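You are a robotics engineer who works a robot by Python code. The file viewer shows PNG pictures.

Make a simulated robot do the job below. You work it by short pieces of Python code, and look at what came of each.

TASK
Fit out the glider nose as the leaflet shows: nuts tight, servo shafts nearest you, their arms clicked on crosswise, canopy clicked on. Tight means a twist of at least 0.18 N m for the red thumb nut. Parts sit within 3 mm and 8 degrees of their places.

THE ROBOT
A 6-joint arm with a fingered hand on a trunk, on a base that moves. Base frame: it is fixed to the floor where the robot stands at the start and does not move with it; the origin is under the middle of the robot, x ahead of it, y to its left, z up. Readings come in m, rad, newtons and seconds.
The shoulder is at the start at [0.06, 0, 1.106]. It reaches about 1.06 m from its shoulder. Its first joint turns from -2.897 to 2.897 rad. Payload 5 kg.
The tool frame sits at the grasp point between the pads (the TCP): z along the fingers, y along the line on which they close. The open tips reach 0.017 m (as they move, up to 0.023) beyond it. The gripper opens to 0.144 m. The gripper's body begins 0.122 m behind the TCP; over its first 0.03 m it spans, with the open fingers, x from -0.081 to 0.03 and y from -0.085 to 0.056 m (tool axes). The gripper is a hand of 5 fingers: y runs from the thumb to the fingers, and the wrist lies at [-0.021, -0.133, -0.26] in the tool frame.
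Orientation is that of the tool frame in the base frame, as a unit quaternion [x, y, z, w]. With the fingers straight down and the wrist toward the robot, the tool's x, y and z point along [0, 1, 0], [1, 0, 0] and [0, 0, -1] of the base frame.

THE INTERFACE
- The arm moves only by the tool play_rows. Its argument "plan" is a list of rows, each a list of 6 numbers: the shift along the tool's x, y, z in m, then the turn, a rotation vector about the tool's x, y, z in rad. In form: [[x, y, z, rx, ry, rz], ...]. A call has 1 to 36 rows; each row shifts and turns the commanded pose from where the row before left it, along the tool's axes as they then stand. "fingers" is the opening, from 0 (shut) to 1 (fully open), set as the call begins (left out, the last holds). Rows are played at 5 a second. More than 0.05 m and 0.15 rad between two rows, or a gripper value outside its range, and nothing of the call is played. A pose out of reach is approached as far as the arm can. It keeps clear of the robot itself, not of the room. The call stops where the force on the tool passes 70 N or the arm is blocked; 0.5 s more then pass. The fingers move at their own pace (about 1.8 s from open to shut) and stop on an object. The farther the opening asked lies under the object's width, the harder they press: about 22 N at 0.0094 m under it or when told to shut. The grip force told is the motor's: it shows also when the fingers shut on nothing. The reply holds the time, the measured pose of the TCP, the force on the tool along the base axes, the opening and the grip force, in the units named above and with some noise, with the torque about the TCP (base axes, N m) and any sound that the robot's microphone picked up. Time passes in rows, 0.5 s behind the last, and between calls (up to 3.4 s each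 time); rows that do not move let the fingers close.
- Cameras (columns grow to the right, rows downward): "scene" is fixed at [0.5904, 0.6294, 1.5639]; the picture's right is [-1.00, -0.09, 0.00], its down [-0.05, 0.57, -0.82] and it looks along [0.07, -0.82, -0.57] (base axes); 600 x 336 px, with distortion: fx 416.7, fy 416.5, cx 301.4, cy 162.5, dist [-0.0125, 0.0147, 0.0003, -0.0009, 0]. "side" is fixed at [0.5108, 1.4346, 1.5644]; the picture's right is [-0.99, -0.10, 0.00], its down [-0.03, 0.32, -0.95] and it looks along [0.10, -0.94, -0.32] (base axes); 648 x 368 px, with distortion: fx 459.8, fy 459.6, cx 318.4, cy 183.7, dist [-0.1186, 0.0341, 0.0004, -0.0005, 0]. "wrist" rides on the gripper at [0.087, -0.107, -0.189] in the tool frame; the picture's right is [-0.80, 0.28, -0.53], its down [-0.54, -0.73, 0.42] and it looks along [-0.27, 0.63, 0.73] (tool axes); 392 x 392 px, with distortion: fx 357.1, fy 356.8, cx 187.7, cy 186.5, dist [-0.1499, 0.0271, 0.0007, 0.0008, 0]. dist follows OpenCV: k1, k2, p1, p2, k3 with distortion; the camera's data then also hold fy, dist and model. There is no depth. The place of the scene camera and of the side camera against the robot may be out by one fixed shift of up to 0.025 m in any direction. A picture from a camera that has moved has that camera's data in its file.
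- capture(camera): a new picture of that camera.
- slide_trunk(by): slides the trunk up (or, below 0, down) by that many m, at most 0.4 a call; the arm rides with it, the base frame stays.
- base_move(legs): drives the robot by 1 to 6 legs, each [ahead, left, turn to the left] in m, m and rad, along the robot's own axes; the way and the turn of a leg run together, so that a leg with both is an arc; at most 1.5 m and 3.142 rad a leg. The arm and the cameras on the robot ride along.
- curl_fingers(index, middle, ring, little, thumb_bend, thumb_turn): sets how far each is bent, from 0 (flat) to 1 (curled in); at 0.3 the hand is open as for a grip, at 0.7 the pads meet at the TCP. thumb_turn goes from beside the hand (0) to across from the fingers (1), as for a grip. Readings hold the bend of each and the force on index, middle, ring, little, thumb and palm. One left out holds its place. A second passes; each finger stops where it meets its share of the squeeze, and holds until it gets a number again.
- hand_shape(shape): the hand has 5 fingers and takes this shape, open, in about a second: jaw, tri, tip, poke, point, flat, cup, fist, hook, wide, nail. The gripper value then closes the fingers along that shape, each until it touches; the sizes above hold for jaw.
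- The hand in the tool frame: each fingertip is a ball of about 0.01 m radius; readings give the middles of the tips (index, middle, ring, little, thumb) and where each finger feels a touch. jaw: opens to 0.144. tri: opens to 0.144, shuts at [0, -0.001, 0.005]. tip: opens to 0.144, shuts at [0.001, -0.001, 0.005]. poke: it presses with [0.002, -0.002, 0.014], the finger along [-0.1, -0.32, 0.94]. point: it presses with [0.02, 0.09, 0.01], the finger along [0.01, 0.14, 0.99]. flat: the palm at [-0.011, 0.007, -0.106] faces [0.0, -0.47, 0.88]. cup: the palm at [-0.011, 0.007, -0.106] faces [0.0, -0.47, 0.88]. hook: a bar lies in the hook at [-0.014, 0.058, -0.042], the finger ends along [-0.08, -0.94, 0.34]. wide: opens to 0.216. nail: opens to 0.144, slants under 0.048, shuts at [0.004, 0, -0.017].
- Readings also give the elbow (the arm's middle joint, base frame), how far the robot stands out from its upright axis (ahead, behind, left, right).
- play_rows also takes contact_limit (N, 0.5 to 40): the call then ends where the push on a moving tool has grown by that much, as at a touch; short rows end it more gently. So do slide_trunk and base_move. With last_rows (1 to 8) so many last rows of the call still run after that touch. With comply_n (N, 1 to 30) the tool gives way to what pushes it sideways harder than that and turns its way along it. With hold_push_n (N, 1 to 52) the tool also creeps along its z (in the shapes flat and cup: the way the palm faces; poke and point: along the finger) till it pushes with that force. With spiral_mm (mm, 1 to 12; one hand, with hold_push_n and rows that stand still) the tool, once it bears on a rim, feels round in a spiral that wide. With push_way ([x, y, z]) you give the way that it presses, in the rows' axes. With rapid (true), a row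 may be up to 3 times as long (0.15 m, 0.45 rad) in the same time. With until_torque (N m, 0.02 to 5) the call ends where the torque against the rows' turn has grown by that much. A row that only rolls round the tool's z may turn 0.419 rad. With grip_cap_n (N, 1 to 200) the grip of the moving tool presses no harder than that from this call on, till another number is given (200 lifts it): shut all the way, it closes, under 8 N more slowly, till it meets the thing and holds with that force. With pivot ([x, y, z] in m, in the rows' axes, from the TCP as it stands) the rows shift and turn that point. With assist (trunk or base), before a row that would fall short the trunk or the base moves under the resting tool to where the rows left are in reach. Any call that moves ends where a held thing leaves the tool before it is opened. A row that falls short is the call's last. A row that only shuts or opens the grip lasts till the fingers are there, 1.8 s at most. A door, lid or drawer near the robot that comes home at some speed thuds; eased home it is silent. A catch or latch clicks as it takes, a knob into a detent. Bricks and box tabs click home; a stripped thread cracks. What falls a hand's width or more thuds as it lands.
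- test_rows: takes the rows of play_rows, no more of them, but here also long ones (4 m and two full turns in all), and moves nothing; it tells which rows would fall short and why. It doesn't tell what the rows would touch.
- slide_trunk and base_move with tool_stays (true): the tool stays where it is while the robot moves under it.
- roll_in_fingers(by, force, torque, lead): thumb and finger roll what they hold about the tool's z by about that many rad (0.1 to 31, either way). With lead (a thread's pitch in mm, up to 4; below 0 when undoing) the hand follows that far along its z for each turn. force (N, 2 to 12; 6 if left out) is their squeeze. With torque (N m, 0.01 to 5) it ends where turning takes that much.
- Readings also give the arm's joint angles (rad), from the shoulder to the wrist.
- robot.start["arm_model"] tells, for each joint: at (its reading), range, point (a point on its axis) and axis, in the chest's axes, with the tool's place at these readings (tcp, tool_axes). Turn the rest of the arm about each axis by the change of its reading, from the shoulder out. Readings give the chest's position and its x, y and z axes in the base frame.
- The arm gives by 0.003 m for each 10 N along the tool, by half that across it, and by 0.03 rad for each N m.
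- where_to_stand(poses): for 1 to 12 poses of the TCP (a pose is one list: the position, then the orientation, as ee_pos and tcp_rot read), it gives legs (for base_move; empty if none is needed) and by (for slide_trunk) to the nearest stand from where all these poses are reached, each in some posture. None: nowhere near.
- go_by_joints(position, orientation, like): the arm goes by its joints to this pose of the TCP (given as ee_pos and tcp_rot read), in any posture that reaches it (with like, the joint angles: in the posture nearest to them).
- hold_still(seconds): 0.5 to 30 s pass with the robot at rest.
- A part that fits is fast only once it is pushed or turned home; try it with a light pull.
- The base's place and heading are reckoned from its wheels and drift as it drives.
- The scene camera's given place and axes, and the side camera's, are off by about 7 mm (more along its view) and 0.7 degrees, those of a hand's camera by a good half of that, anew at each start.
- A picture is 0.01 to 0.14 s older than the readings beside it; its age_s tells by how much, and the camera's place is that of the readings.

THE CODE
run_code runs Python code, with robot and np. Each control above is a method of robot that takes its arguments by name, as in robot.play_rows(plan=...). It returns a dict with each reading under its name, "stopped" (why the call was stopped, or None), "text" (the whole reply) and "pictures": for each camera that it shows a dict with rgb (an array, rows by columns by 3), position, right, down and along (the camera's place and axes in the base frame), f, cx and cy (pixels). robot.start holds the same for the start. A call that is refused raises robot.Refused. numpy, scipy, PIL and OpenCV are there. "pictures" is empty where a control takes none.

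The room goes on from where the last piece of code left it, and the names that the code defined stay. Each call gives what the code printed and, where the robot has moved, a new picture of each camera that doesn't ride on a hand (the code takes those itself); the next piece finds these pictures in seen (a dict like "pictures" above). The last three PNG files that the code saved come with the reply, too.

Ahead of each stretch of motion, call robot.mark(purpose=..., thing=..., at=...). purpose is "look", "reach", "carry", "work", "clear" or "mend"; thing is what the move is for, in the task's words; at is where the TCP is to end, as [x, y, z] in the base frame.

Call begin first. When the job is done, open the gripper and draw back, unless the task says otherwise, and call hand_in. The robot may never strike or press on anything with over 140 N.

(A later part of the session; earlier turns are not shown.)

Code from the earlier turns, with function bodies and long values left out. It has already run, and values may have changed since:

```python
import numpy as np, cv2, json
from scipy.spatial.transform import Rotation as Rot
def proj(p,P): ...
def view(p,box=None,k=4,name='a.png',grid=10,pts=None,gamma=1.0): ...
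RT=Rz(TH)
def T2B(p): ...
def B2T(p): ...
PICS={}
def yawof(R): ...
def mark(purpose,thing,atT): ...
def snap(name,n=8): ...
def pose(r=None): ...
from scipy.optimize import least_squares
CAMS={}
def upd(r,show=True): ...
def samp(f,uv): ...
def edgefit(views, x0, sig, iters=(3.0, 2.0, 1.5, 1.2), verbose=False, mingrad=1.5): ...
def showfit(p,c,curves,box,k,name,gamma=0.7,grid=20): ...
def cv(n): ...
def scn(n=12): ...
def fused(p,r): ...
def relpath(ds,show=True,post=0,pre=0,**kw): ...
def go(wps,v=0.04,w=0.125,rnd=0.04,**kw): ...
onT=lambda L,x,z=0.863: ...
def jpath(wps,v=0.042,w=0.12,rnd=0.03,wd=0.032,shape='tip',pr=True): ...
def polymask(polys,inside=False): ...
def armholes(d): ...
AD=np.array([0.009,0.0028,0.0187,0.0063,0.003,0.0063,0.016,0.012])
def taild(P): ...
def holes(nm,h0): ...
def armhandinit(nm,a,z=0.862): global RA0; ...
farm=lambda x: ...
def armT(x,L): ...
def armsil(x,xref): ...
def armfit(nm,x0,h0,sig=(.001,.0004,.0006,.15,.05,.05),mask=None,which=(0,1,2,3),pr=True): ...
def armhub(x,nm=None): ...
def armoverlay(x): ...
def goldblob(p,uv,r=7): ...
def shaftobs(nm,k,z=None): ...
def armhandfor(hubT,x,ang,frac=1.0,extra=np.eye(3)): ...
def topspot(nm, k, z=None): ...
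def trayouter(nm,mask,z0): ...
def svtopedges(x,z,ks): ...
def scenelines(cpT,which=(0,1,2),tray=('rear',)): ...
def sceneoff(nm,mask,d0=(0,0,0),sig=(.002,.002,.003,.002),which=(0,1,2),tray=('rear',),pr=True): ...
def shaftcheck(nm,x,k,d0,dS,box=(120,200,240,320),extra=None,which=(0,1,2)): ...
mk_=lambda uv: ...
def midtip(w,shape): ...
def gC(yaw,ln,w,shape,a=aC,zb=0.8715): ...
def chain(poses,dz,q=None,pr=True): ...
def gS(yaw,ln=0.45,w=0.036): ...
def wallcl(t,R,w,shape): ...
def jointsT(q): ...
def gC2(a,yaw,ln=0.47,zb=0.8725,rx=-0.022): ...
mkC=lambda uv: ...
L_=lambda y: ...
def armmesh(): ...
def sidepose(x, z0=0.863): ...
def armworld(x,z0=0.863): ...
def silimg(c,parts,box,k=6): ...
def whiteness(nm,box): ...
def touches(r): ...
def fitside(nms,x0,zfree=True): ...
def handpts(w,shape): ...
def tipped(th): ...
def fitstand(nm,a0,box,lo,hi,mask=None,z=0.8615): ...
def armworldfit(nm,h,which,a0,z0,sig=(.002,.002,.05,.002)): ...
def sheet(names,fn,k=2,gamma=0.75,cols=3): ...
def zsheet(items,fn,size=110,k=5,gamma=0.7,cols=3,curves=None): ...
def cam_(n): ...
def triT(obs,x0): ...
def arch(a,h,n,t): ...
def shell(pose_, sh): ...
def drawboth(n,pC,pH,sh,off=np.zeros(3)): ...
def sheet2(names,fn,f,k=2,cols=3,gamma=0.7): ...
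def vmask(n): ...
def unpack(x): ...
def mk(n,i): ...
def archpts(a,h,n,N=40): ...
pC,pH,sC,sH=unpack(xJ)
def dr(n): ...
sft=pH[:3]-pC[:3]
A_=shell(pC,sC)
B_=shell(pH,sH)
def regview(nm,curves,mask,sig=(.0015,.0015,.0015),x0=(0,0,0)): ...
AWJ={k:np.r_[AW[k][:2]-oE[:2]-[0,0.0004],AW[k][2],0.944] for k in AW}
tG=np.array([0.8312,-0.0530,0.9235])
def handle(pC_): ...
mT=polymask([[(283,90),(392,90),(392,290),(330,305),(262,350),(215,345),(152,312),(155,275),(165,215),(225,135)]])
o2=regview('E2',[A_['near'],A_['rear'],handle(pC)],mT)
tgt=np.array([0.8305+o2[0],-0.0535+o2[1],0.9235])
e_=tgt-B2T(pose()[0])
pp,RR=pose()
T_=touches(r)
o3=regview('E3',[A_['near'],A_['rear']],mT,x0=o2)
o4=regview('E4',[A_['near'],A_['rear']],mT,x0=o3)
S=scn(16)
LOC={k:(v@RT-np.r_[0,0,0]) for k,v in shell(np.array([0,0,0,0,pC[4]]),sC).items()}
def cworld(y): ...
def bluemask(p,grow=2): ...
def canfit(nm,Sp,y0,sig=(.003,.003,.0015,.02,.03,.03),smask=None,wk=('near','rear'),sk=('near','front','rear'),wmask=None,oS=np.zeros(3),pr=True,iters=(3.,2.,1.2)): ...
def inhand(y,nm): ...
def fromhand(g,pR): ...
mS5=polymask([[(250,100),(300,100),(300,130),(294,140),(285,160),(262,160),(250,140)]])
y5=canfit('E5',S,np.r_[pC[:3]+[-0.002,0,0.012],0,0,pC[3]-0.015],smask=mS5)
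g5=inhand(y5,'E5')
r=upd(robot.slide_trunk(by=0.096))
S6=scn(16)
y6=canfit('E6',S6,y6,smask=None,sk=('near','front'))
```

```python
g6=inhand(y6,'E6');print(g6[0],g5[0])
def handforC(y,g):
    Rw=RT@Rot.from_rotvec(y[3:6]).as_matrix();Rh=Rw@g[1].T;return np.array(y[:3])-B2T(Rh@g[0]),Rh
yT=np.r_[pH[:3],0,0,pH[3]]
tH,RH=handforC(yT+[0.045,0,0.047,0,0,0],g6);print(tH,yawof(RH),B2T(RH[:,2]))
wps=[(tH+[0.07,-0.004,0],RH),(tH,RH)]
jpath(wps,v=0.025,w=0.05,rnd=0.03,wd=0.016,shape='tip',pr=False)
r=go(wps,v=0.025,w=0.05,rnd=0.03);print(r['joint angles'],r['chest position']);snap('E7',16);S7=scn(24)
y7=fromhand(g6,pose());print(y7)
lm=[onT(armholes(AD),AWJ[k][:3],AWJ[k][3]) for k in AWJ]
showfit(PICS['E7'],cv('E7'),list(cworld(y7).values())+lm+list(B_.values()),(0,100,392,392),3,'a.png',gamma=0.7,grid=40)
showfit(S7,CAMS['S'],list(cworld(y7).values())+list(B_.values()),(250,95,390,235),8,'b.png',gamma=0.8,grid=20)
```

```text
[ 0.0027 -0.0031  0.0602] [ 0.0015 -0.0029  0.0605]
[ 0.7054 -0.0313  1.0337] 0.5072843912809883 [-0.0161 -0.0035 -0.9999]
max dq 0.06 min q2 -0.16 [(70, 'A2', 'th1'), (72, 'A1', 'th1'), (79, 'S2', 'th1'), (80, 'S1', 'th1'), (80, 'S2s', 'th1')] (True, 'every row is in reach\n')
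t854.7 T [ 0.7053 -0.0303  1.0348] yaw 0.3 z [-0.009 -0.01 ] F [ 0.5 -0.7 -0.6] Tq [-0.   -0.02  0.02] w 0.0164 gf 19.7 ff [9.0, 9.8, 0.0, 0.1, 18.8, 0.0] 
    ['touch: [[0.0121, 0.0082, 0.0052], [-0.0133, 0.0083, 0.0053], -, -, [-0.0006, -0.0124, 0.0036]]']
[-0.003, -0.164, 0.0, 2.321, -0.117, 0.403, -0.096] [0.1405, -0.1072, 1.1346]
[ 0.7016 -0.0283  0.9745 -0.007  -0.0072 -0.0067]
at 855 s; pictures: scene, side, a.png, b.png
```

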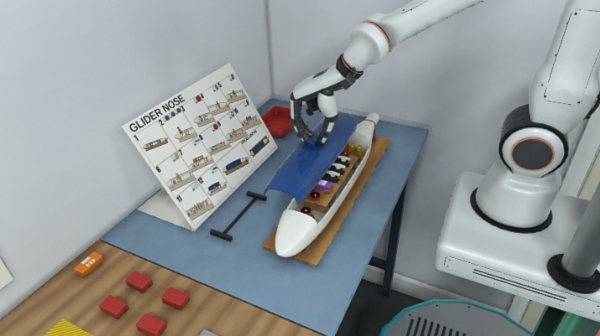

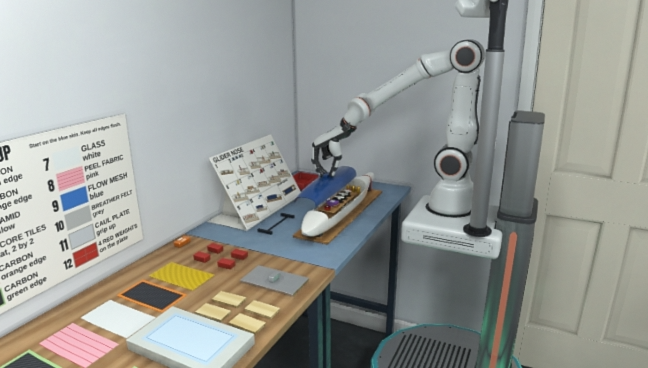

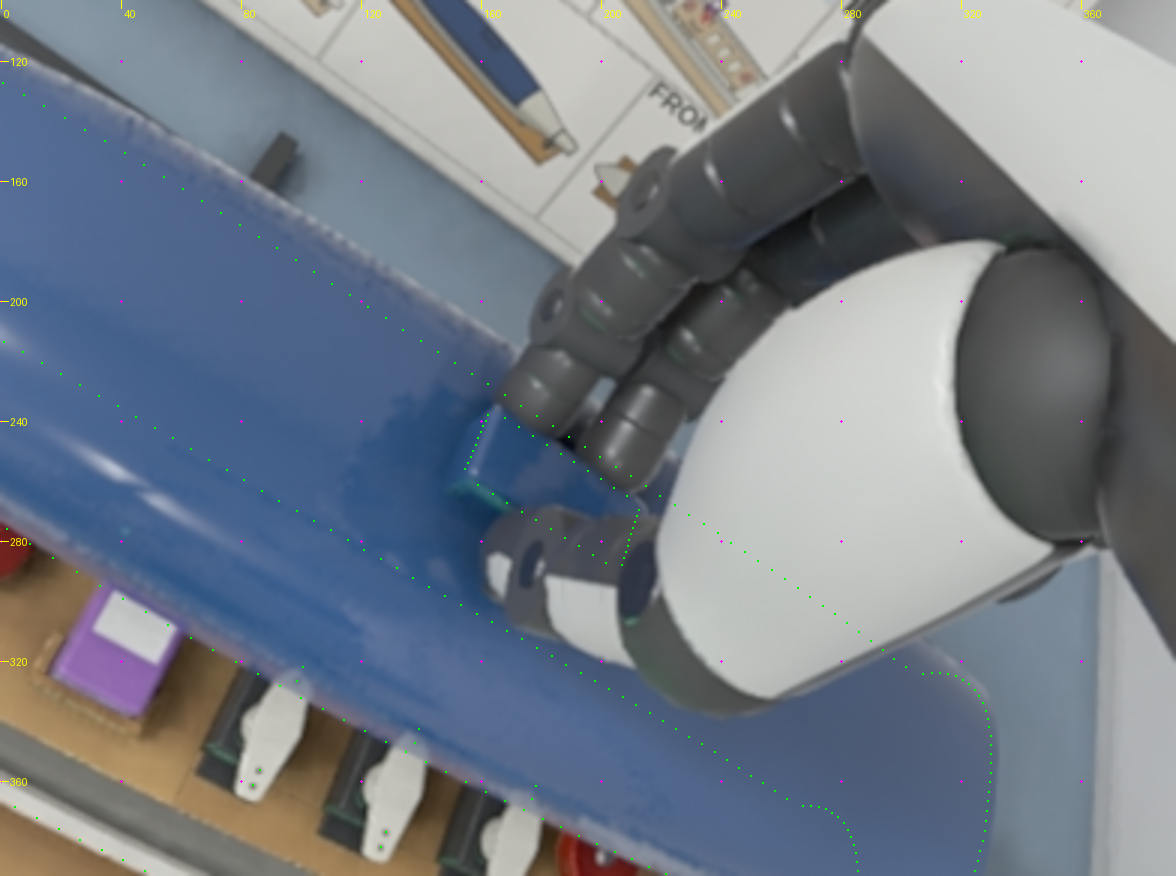

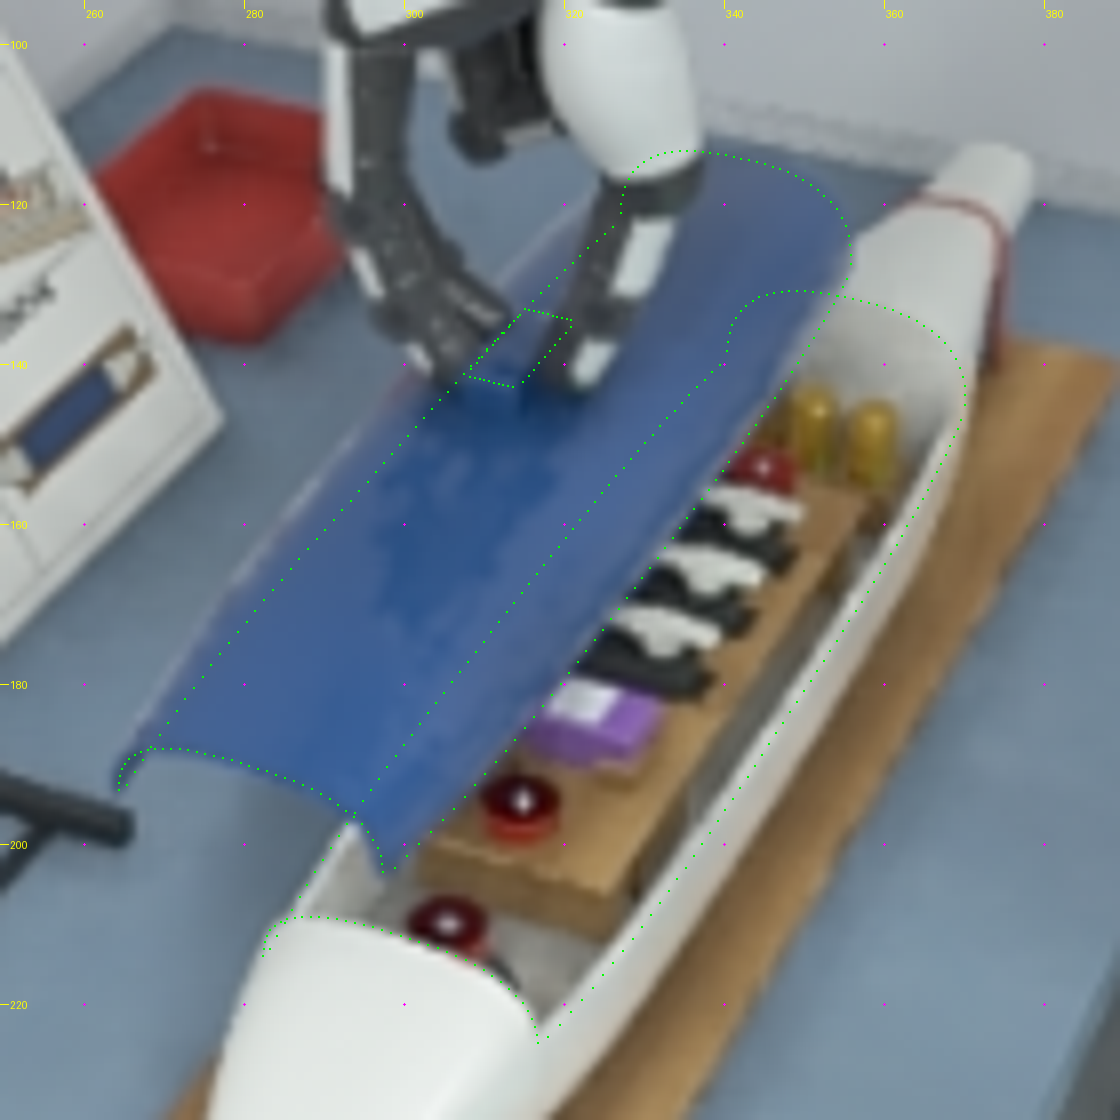

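```python
c=cv('E7');Q=np.vstack([proj(c,L_) for L_ in lm]);P3=np.vstack(lm);vis=[i for i in range(len(Q)) if Q[i,1]<388 and Q[i,1]>(328+0.52*(Q[i,0]-90)+14)]
h=holes('E7',Q[vis]);print(Q[vis].round(1).tolist(),(h-Q[vis]).round(2).tolist())
s=least_squares(lambda x:np.r_[(proj(c,P3[vis]+T2B(x))-h).ravel()/0.15,x/[.002,.002,.0007]],np.zeros(3),x_scale=.001);o7=s.x;print('wrist offset',o7,np.sqrt(np.diag(np.linalg.inv(s.jac.T@s.jac))))
# scene camera offset on the hull
mSh=polymask([[(250,95),(356,110),(356,134),(296,204),(250,204)]])
oS,_=edgefit([(S7,CAMS['S'],lambda x:[B_[k]+T2B(x) for k in('front','rear')],mSh)],np.zeros(3),(.002,.0002,.002),verbose=True)
mS7=polymask([[(285,90),(340,90),(338,118),(328,146),(300,146),(285,125)]])
def canfit2(nm,Sp,y0,oW,oS,smask,sig=(.003,.003,.001,.02,.03,.03),wk=('near','rear'),sk=('near','front','rear'),wmask=None):
    V=[(PICS[nm],cv(nm),lambda y:[cworld(y)[k]+T2B(oW) for k in wk],wmask or mT)]
    if Sp is not None: V.append((Sp,CAMS['S'],lambda y:[cworld(y)[k]+T2B(oS) for k in sk],smask))
    return edgefit(V,y0,sig,iters=(2.5,1.5,1.0),verbose=True)[0]
y7b=fromhand(g5,pose());print('from first in-hand fit',y7b-np.r_[o7,0,0,0])
y7f=canfit2('E7',S7,y7b,o7,oS,mS7)
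y7w=canfit2('E7',None,y7f,o7,oS,mS7,sig=(.003,.003,.0005,.003,.005,.01))
y7s=edgefit([(S7,CAMS['S'],lambda y:[cworld(y)[k]+T2B(oS) for k in('near','front','rear')],mS7)],y7f,(.003,.003,.0005,.02,.03,.03),iters=(2,1.2),verbose=True)[0]
print('target',yT)
showfit(PICS['E7'],cv('E7'),[L_+T2B(o7) for L_ in list(cworld(y7f).values())+lm],(0,220,350,392),4,'a.png',gamma=0.7,grid=40)
showfit(S7,CAMS['S'],[L_+T2B(oS) for L_ in list(cworld(y7f).values())+list(B_.values())],(255,105,380,230),10,'b.png',gamma=0.8,grid=20)
```

```text
[[86.0, 356.2], [83.9, 361.3], [128.0, 376.7], [126.4, 381.8]] [[-0.24, 0.3], [-0.11, 0.3], [0.0, 0.42], [0.02, 0.31]]
wrist offset [-0.0003  0.0001  0.0004] [0.0001 0.0002 0.0005]
fit [ 0.      0.     -0.0002] sd [0.0003 0.0002 0.0003] n 56 med px 0.10272115218599942
from first in-hand fit [ 0.7021 -0.0295  0.9739 -0.0056 -0.0104 -0.0126]
fit [ 0.7021 -0.0293  0.9741 -0.0206 -0.0159 -0.0161] sd [0.0001 0.0005 0.0004 0.0008 0.007  0.0008] n 150 med px 0.13276783345392845
fit [ 0.7021 -0.0291  0.9742 -0.0211 -0.0157 -0.0169] sd [0.0001 0.0007 0.0004 0.0026 0.0047 0.0014] n 50 med px 0.13660175742071232
fit [ 0.7018 -0.0292  0.9741 -0.0203 -0.0105 -0.0147] sd [0.0004 0.0008 0.0005 0.0022 0.0114 0.0015] n 95 med px 0.12827414898711562
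target [ 0.6562 -0.0289  0.9265  0.      0.     -0.0034]
at 855 s; pictures: a.png, b.png
```

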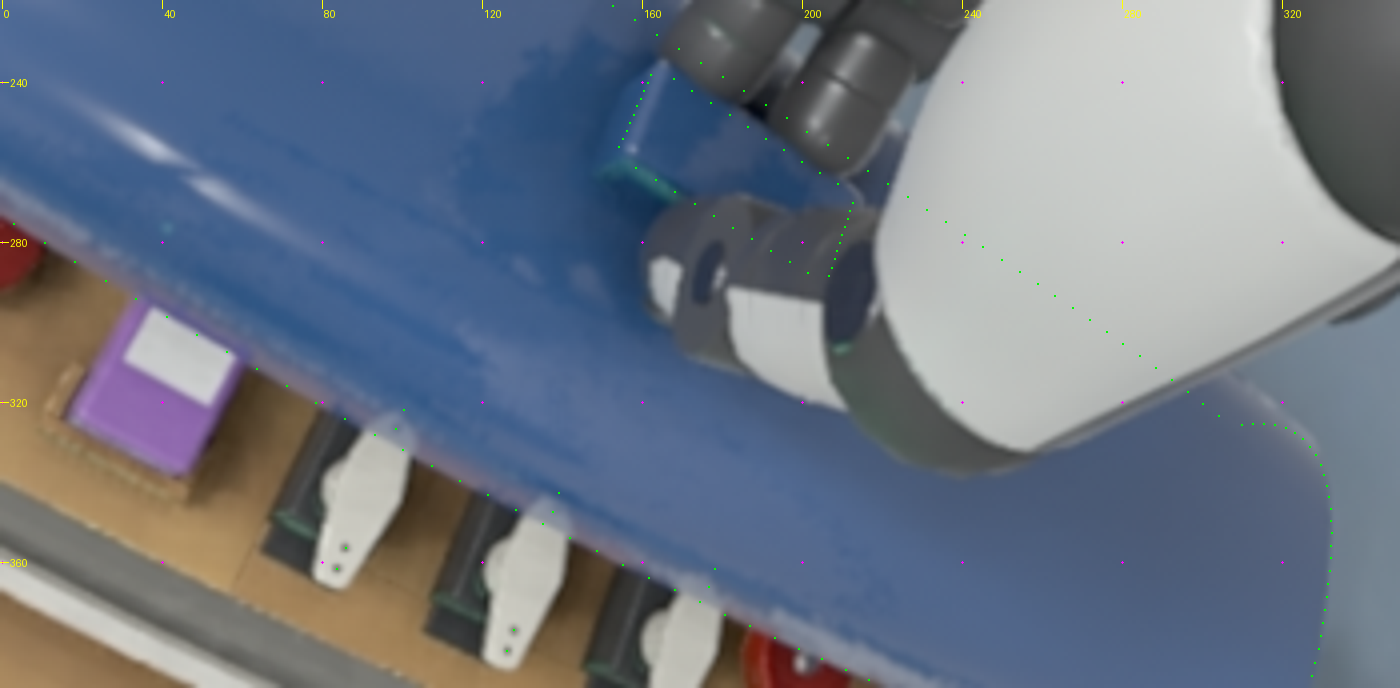

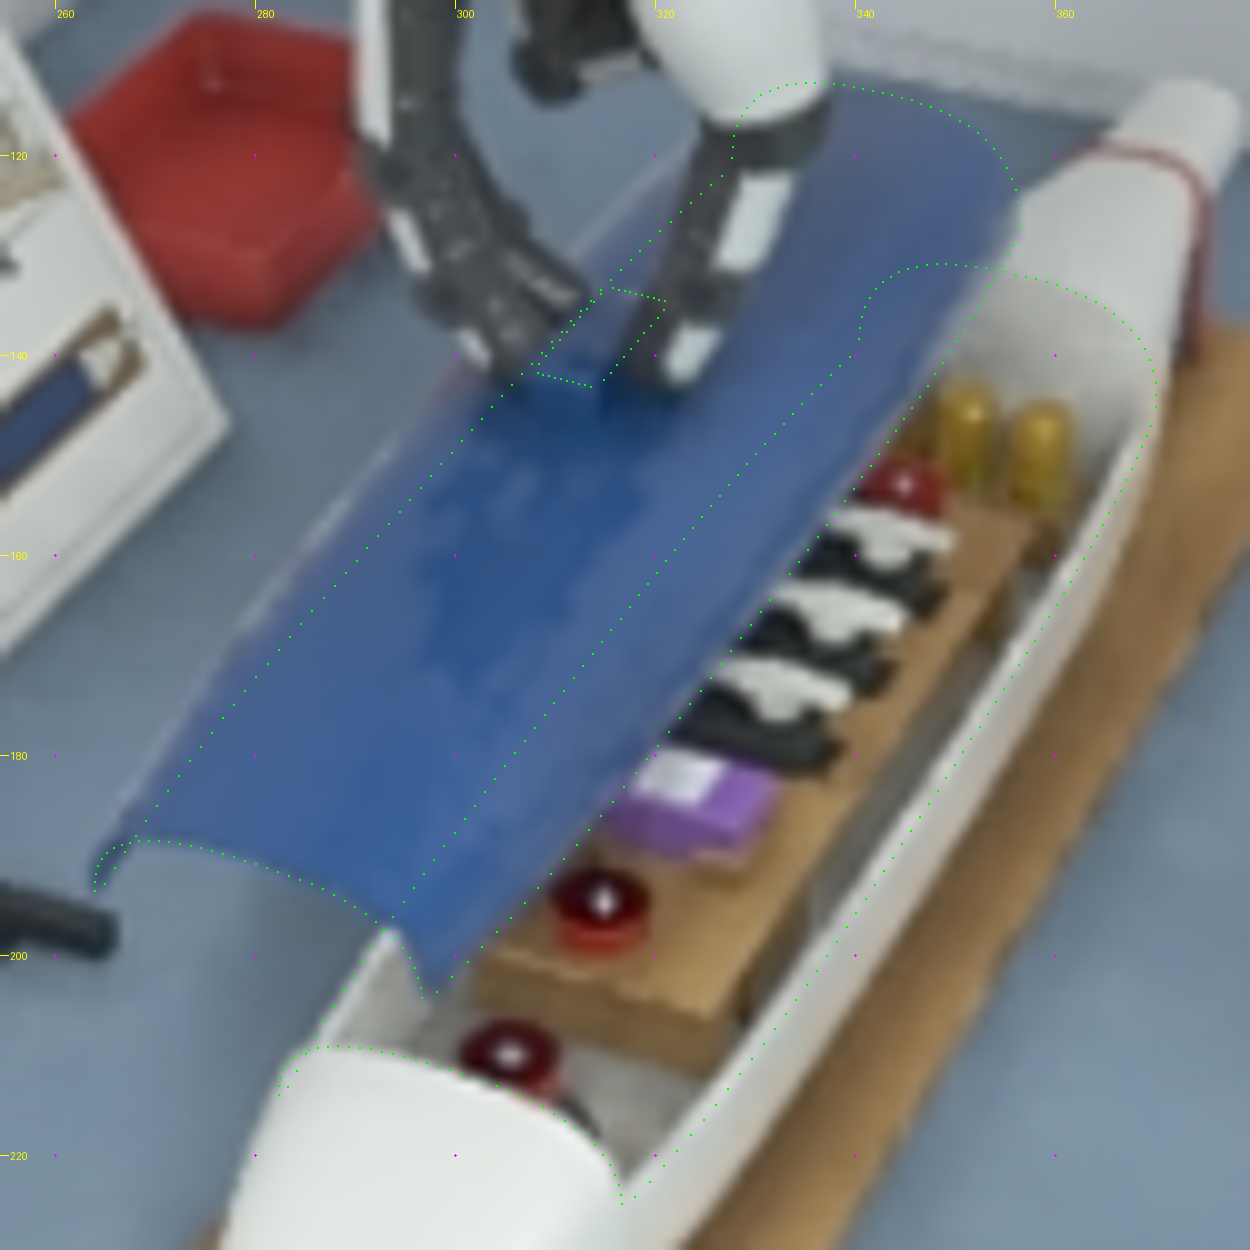

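```python
g7=inhand(y7f+np.r_[o7,0,0,0],'E7')
tH,RH=handforC(yT+np.r_[o7,0,0,0]+[0,0,0.044,0.003,0,0],g7);print(tH,yawof(RH),B2T(RH[:,2]))
r=go([(tH,RH)],v=0.014,w=0.02);snap('E8',16);S8=scn(24)
y8=fromhand(g7,pose())-np.r_[o7,0,0,0];print('by hand pose',y8)
def handmaskS(nm):
    pp,RR=fused(PICS[nm],PICS[nm]['r']);P=np.array([[0.02,0.04,0.018],[0.02,-0.035,0.018],[-0.03,-0.04,0.01],[-0.03,-0.085,-0.06],[-0.07,-0.05,-0.1],[0.03,-0.08,-0.1],[0.03,0.085,-0.06],[-0.03,0.08,-0.1],[0.03,-0.07,-0.04]])
    return polymask([cv2.convexHull(proj(CAMS['S'],pp+P@RR.T).astype(np.float32))[:,0]])
def polymask(polys,inside=False):
    m=np.zeros((700,700),np.uint8)
    for P in polys: cv2.fillPoly(m,[np.round(np.array(P)).astype(np.int32)],1)
    return lambda uv:(m[np.clip(np.round(uv[:,1]).astype(int),0,699),np.clip(np.round(uv[:,0]).astype(int),0,699)]>0)==inside
y8f=canfit2('E8',S8,y8,o7,oS,handmaskS('E8'))
y8s=edgefit([(S8,CAMS['S'],lambda y:[cworld(y)[k]+T2B(oS) for k in('near','front','rear')],handmaskS('E8'))],y8f,(.003,.003,.0005,.02,.03,.03),iters=(2,1.2),verbose=True)[0]
print('error',((y8f-yT)*1000).round(1))
showfit(PICS['E8'],cv('E8'),[L_+T2B(o7) for L_ in list(cworld(y8f).values())+[B_['near'],B_['rear']]],(0,220,392,392),3,'a.png',gamma=0.7,grid=40)
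showfit(S8,CAMS['S'],[L_+T2B(oS) for L_ in list(cworld(y8f).values())+list(B_.values())],(265,105,390,230),10,'b.png',gamma=0.8,grid=20)
```

```text
[ 0.6605 -0.0312  1.0311] 1.0646466434701722 [-0.0249  0.013  -0.9996]
t856.2 T [ 0.6604 -0.0333  1.0306] yaw 1.4 z [-0.033  0.011] F [-0.1 -0.1  0.4] Tq [-0.    0.01  0.01] w 0.0164 gf 20.0 ff [8.5, 10.5, 0.0, 0.1, 18.9, 0.1] 
    ['touch: [[0.0119, 0.0075, 0.0054], [-0.0132, 0.0084, 0.0043], -, -, [0.0002, -0.0107, 0.0033]]']
by hand pose [ 0.6557 -0.0311  0.97    0.0012  0.008   0.0028]
fit [ 0.6556 -0.03    0.9708  0.0025  0.0033  0.0128] sd [0.0002 0.0006 0.0005 0.0008 0.0078 0.0008] n 143 med px 0.14677942731777702
fit [ 0.6558 -0.0291  0.9709  0.0063 -0.002   0.0148] sd [0.0004 0.0009 0.0005 0.0027 0.0118 0.0013] n 95 med px 0.13098638639398286
error [-0.7 -1.1 44.2  2.5  3.3 16.2]
at 856 s; pictures: scene, side, a.png, b.png
```

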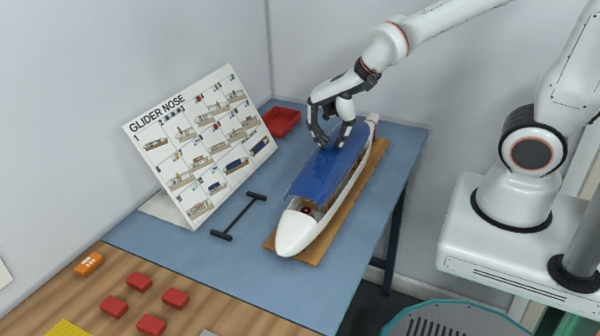

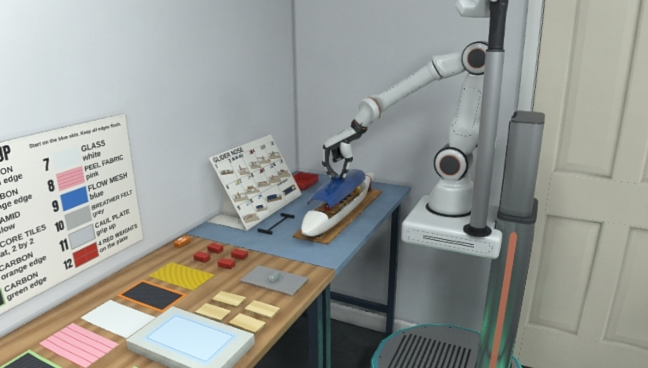

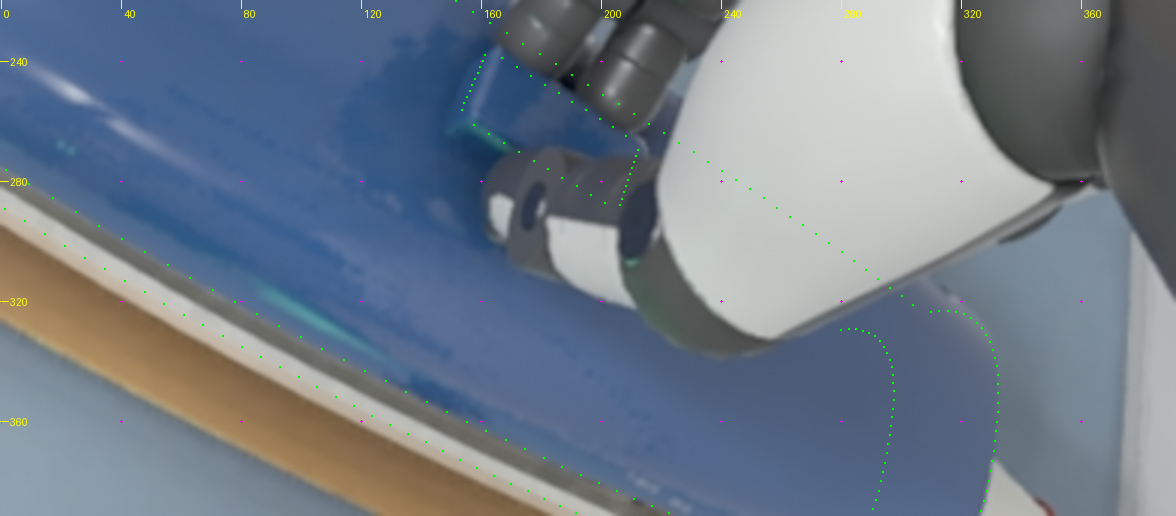

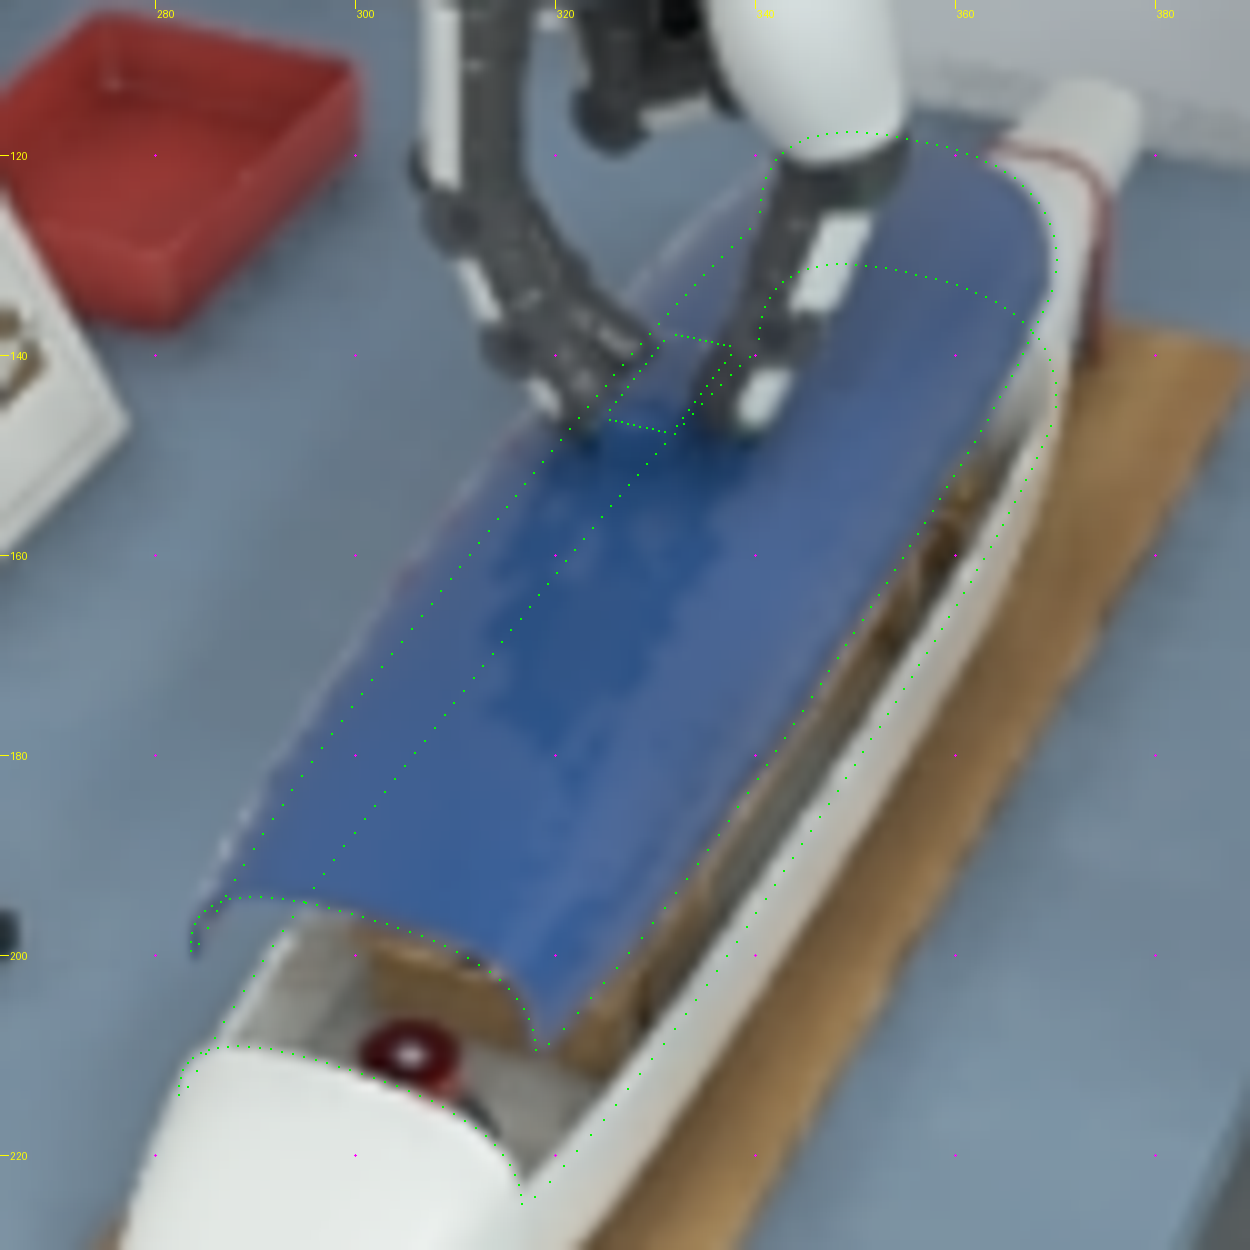

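```python
g8=inhand(y8f+np.r_[o7,0,0,0],'E8')
tH,RH=handforC(yT+np.r_[o7,0,0,0]+[0,0,0.026,0.002,0,0.002],g8);print(tH-B2T(pose()[0]),yawof(RH),B2T(RH[:,2]))
r=go([(tH,RH)],v=0.006,w=0.01)
def meas(nm,g,oW=o7):
    snap(nm,16);Sx=scn(24);y=fromhand(g,pose())-np.r_[oW,0,0,0];print('by hand pose',((y-yT)*1000).round(1))
    yf=canfit2(nm,Sx,y,oW,oS,handmaskS(nm))
    ys=edgefit([(Sx,CAMS['S'],lambda y:[cworld(y)[k]+T2B(oS) for k in('near','front','rear')],handmaskS(nm))],yf,(.003,.003,.0005,.02,.03,.03),iters=(2,1.2))[0]
    print('error',((yf-yT)*1000).round(1),'scene only',((ys-yT)*1000).round(1))
    showfit(PICS[nm],cv(nm),[L_+T2B(oW) for L_ in list(cworld(yf).values())+[B_['near'],B_['rear']]],(0,220,392,392),3,'a.png',gamma=0.7,grid=40)
    showfit(Sx,CAMS['S'],[L_+T2B(oS) for L_ in list(cworld(yf).values())+list(B_.values())],(265,105,390,230),10,'b.png',gamma=0.8,grid=20)
    return yf,Sx
y9,S9_=meas('E9',g8)
```

```text
[ 0.0004  0.0011 -0.0182] 0.6023038617255372 [-0.0295  0.0109 -0.9995]
t857.5 T [ 0.66   -0.0327  1.0139] yaw 0.4 z [-0.027  0.013] F [ 0.2 -0.9 -1. ] Tq [-0.01  0.03 -0.02] w 0.0164 gf 19.9 ff [8.5, 10.6, 0.0, 0.0, 19.0, 0.0] 
    ['touch: [[0.0115, 0.0095, 0.0053], [-0.0131, 0.008, 0.0044], -, -, [0.0006, -0.0115, 0.0047]]']
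by hand pose [-0.6 -0.3 27.5  4.4 -2.8 -2.1]
fit [ 0.6536 -0.0277  0.9553  0.004  -0.0043 -0.001 ] sd [0.0002 0.0006 0.0006 0.0009 0.0088 0.0009] n 133 med px 0.20662991882678483
error [-2.7  1.2 28.8  4.  -4.3  2.4] scene only [ -5.6   5.3  28.7  24.   20.5 -13.1]
at 858 s; pictures: scene, side, a.png, b.png
```

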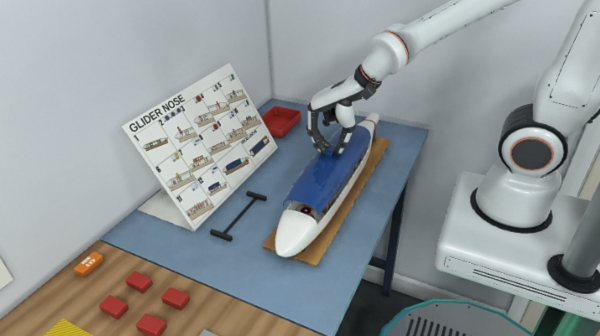

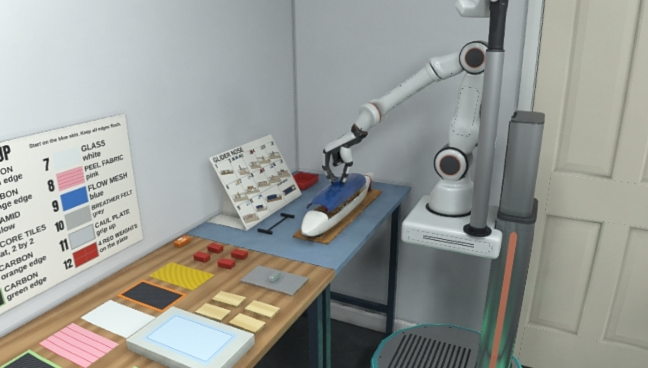

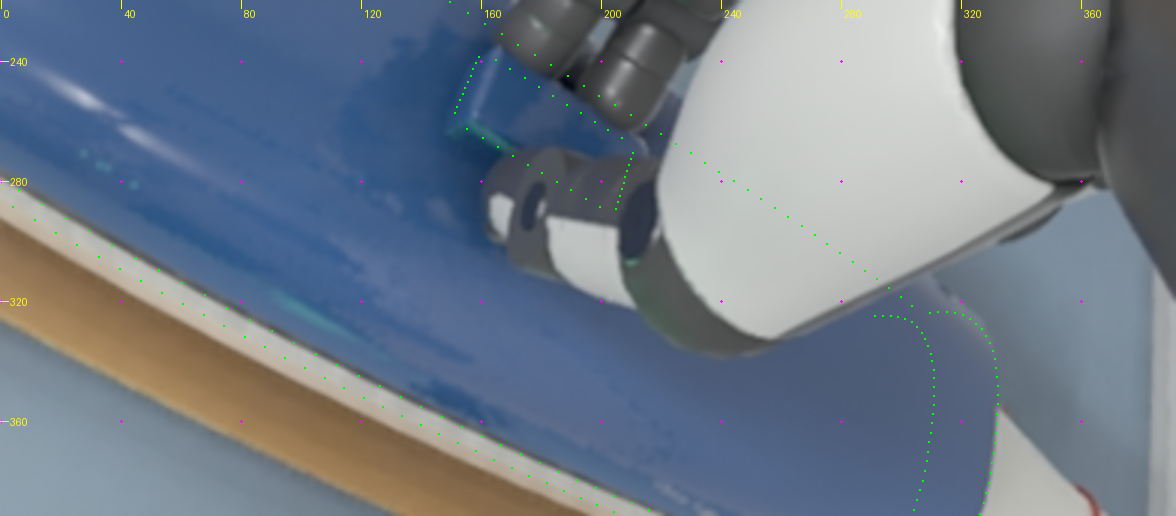

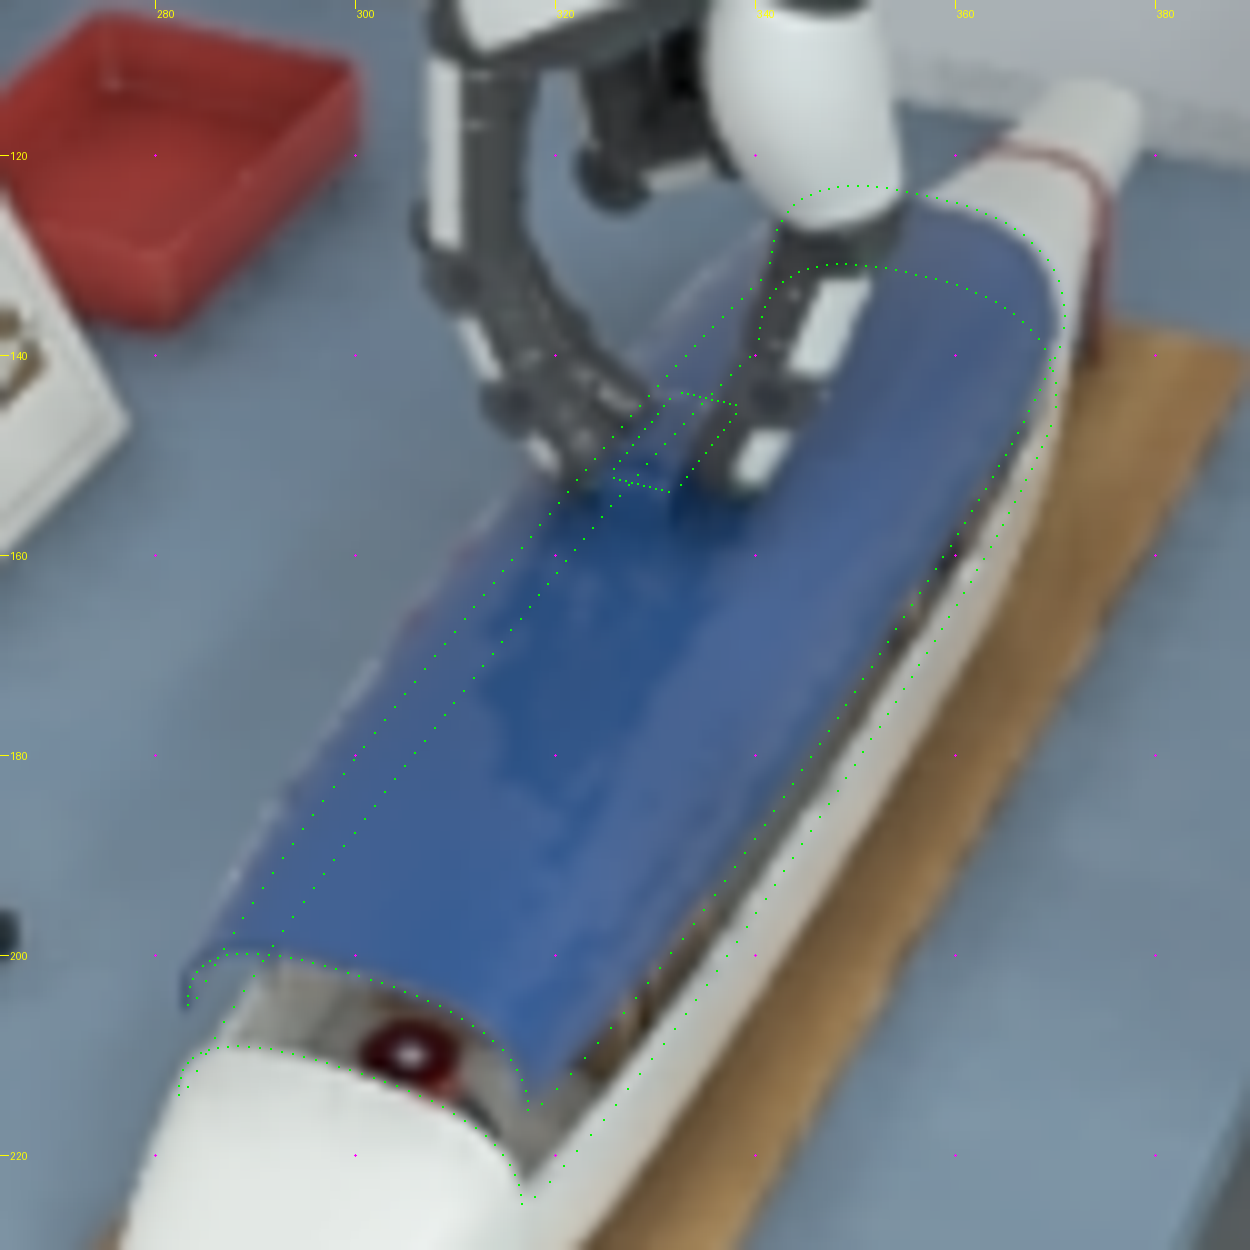

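```python
def edgepos(nm,P0,P1,n=12,W=5):
    P0=np.array(P0,float);P1=np.array(P1,float);t=(P1-P0)/np.linalg.norm(P1-P0);nr=np.array([t[1],-t[0]]);s=np.arange(-W,W,0.1);uv=np.linspace(P0,P1,n)
    im=PICS[nm]['rgbf'];pr=samp(im,uv[:,None]+s[None,:,None]*nr);b=(pr[...,2]-pr[...,0])/(pr.sum(2)+1);g=np.abs(b[:,10:]-b[:,:-10]).mean(0);return round(s[5:-5][g.argmax()],2)
for nm in ('E5','E6','E7','E8','E9'): print(nm,edgepos(nm,(5,119),(40,137)),edgepos(nm,(110,180),(150,203)),edgepos(nm,(332,345),(331,365)),edgepos(nm,(330,372),(327,388)))
def meas2(nm,g,Sx=None,oW=o7,sig=(.001,.001,.0007,.004,.005,.006)):
    if Sx is None: snap(nm,16);Sx=scn(24)
    y=fromhand(g,fused(PICS[nm],PICS[nm]['r']))-np.r_[oW,0,0,0];print('by hand pose',((y-yT)*1000).round(1))
    V=[(PICS[nm],cv(nm),lambda y:[cworld(y)['rear']+T2B(oW)],lambda uv:mT(uv)&(uv[:,1]>335)),(Sx,CAMS['S'],lambda y:[cworld(y)[k]+T2B(oS) for k in('front','rear')],handmaskS(nm))]
    yf=edgefit(V,y,sig,iters=(1.5,1.0),verbose=True)[0];print('error',((yf-yT)*1000).round(1))
    showfit(PICS[nm],cv(nm),[L_+T2B(oW) for L_ in list(cworld(yf).values())+[B_['near'],B_['rear']]],(0,220,392,392),3,'a.png',gamma=0.7,grid=40)
    showfit(Sx,CAMS['S'],[L_+T2B(oS) for L_ in list(cworld(yf).values())+list(B_.values())],(265,105,390,230),10,'b.png',gamma=0.8,grid=20)
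    return yf,Sx
y8b,_=meas2('E8',g8,S8)
y9,_=meas2('E9',g8,S9_)
```

```text
E5 -1.1 -0.9 -1.8 -1.4
E6 2.8 3.6 -2.1 -1.6
E7 -0.5 -1.6 0.3 0.9
E8 -4.0 -2.9 0.3 0.1
E9 -4.1 -3.4 -0.2 -0.0
by hand pose [-0.7 -1.1 44.2  2.5  3.3 16.2]
fit [ 0.6563 -0.03    0.9709  0.003   0.0065  0.0138] sd [0.0004 0.0006 0.0005 0.0008 0.0047 0.0017] n 64 med px 0.1930436293807629
error [ 0.  -1.1 44.4  3.   6.5 17.2]
by hand pose [-0.6 -0.3 27.5  4.4 -2.8 -2.1]
fit [ 0.656  -0.0291  0.9542  0.0039 -0.0003 -0.0013] sd [0.0004 0.0006 0.0005 0.0009 0.0048 0.0017] n 63 med px 0.19961816077860148
error [-0.2 -0.2 27.6  3.9 -0.3  2.1]
at 858 s; pictures: a.png, b.png
```

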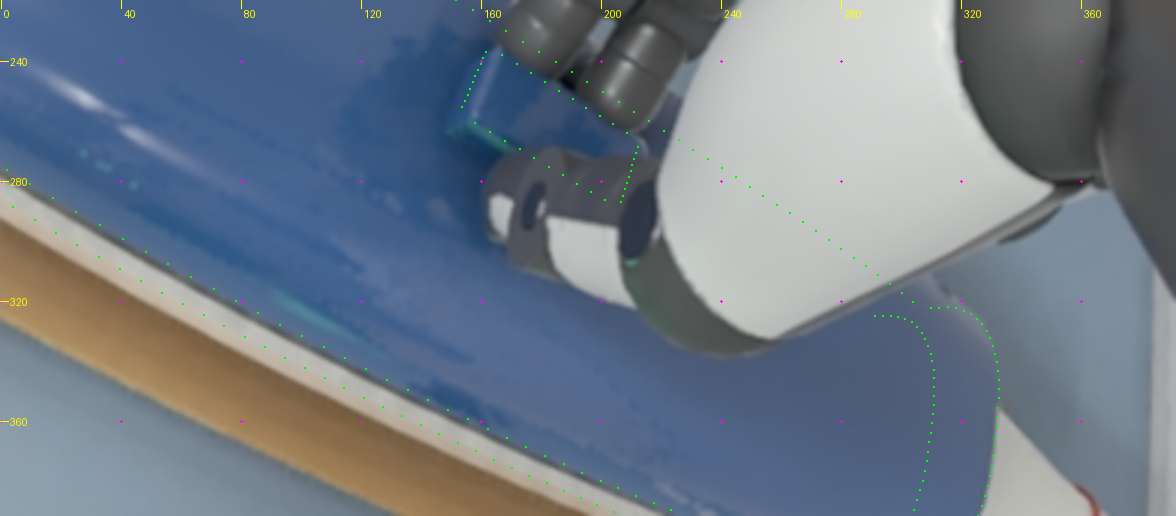

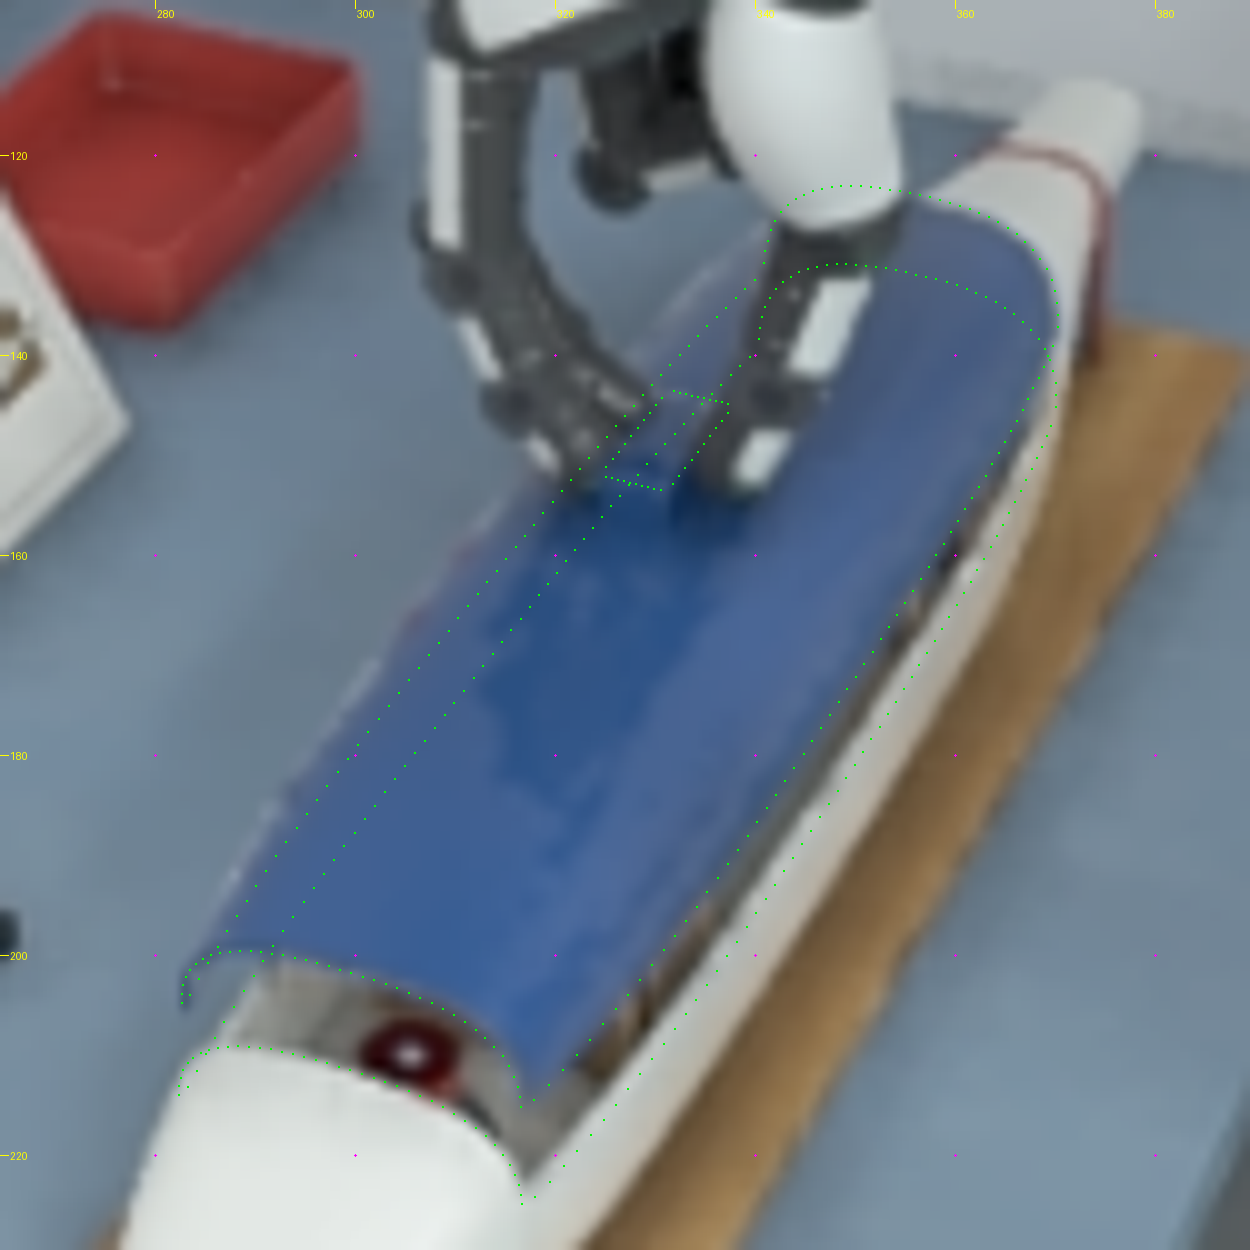

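```python
mark('carry','canopy',[0.660,-0.0327,0.986])
r=upd(robot.slide_trunk(by=-0.030,contact_limit=3))
print(r['text'])
```

```text
t859.5 T [ 0.6607 -0.0325  0.9962] yaw 0.4 z [-0.026  0.011] F [ 0.2 -0.6  0.3] Tq [-0.13  0.03  0.  ] w 0.0155 gf 20.8 ff [6.9, 15.0, 0.0, 0.1, 18.9, 0.0] STOP:the force on the tool changed by as much as was asked; the commanded pose is now the measured one
    ['touch: [[0.0125, 0.0077, 0.005], [-0.0146, 0.009, 0.0068], -, -, [-0.0002, -0.0118, 0.0032]]', 'stopped: the force on the tool changed by as much as was asked; the commanded pose is now the measured one']
t: 859.5
ee_pos: [0.6079, -0.2624, 0.9957]
tcp_rot: [0.82, 0.572, -0.002, -0.014]
ft_force: [0.0, -0.6, 0.3]
ft_torque: [-0.11, 0.07, 0.0]
grip_width: 0.0155
gripper_force: 20.8
shape: tri
bend: [0.67, 0.68, 1.0, 1.0, 0.65, 1.0]
finger forces: [6.9, 15.0, 0.0, 0.1, 18.9, 0.0]
fingertips: [[0.0118, 0.016, 0.0048], [-0.0128, 0.0145, 0.0048], [-0.0362, -0.0056, -0.094], [-0.0516, -0.0072, -0.1001], [-0.0004, -0.0197, 0.0043]]
touch: [[0.0125, 0.0077, 0.005], [-0.0146, 0.009, 0.0068], -, -, [-0.0002, -0.0118, 0.0032]]
joint angles: [0.021, -0.257, 0.0, 2.449, -0.016, 0.382, -0.19]
elbow: [0.148, -0.1115, 1.4657]
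trunk travel left (down, up): [-0.526, 0.064]
robot x, y, heading: [0.142, -0.1086, -0.359]
stands out: [0.566, 0.319, 0.319, 0.319]
chest position: [0.1412, -0.1073, 1.1151]
chest axes: [[0.936, -0.352, -0.0003], [0.352, 0.936, -0.0004], [0.0004, 0.0003, 1.0]]
stopped: the force on the tool changed by as much as was asked; the commanded pose is now the measured one
at 860 s; pictures: scene, side
```

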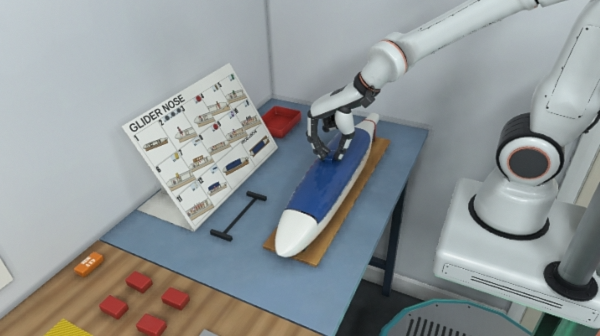

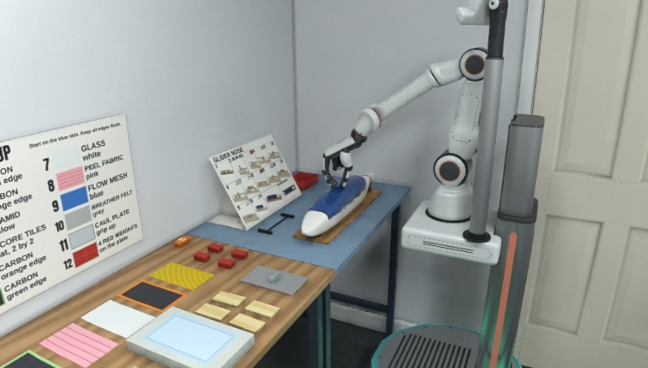

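```python
yf,Sx=meas2('cn9',g8)
view(PICS['cn9'],None,2.5,'c.png',grid=40,gamma=0.8)
```

```text
by hand pose [ 0.2 -0.2  9.8  2.2 -3.9 -2.3]
fit [ 0.6557 -0.0276  0.9356 -0.0099 -0.004  -0.0046] sd [0.0005 0.0007 0.0005 0.0017 0.0049 0.0022] n 26 med px 0.11458916551634689
error [-0.5  1.3  9.1 -9.9 -4.  -1.2]
at 860 s; pictures: a.png, b.png, c.png
```

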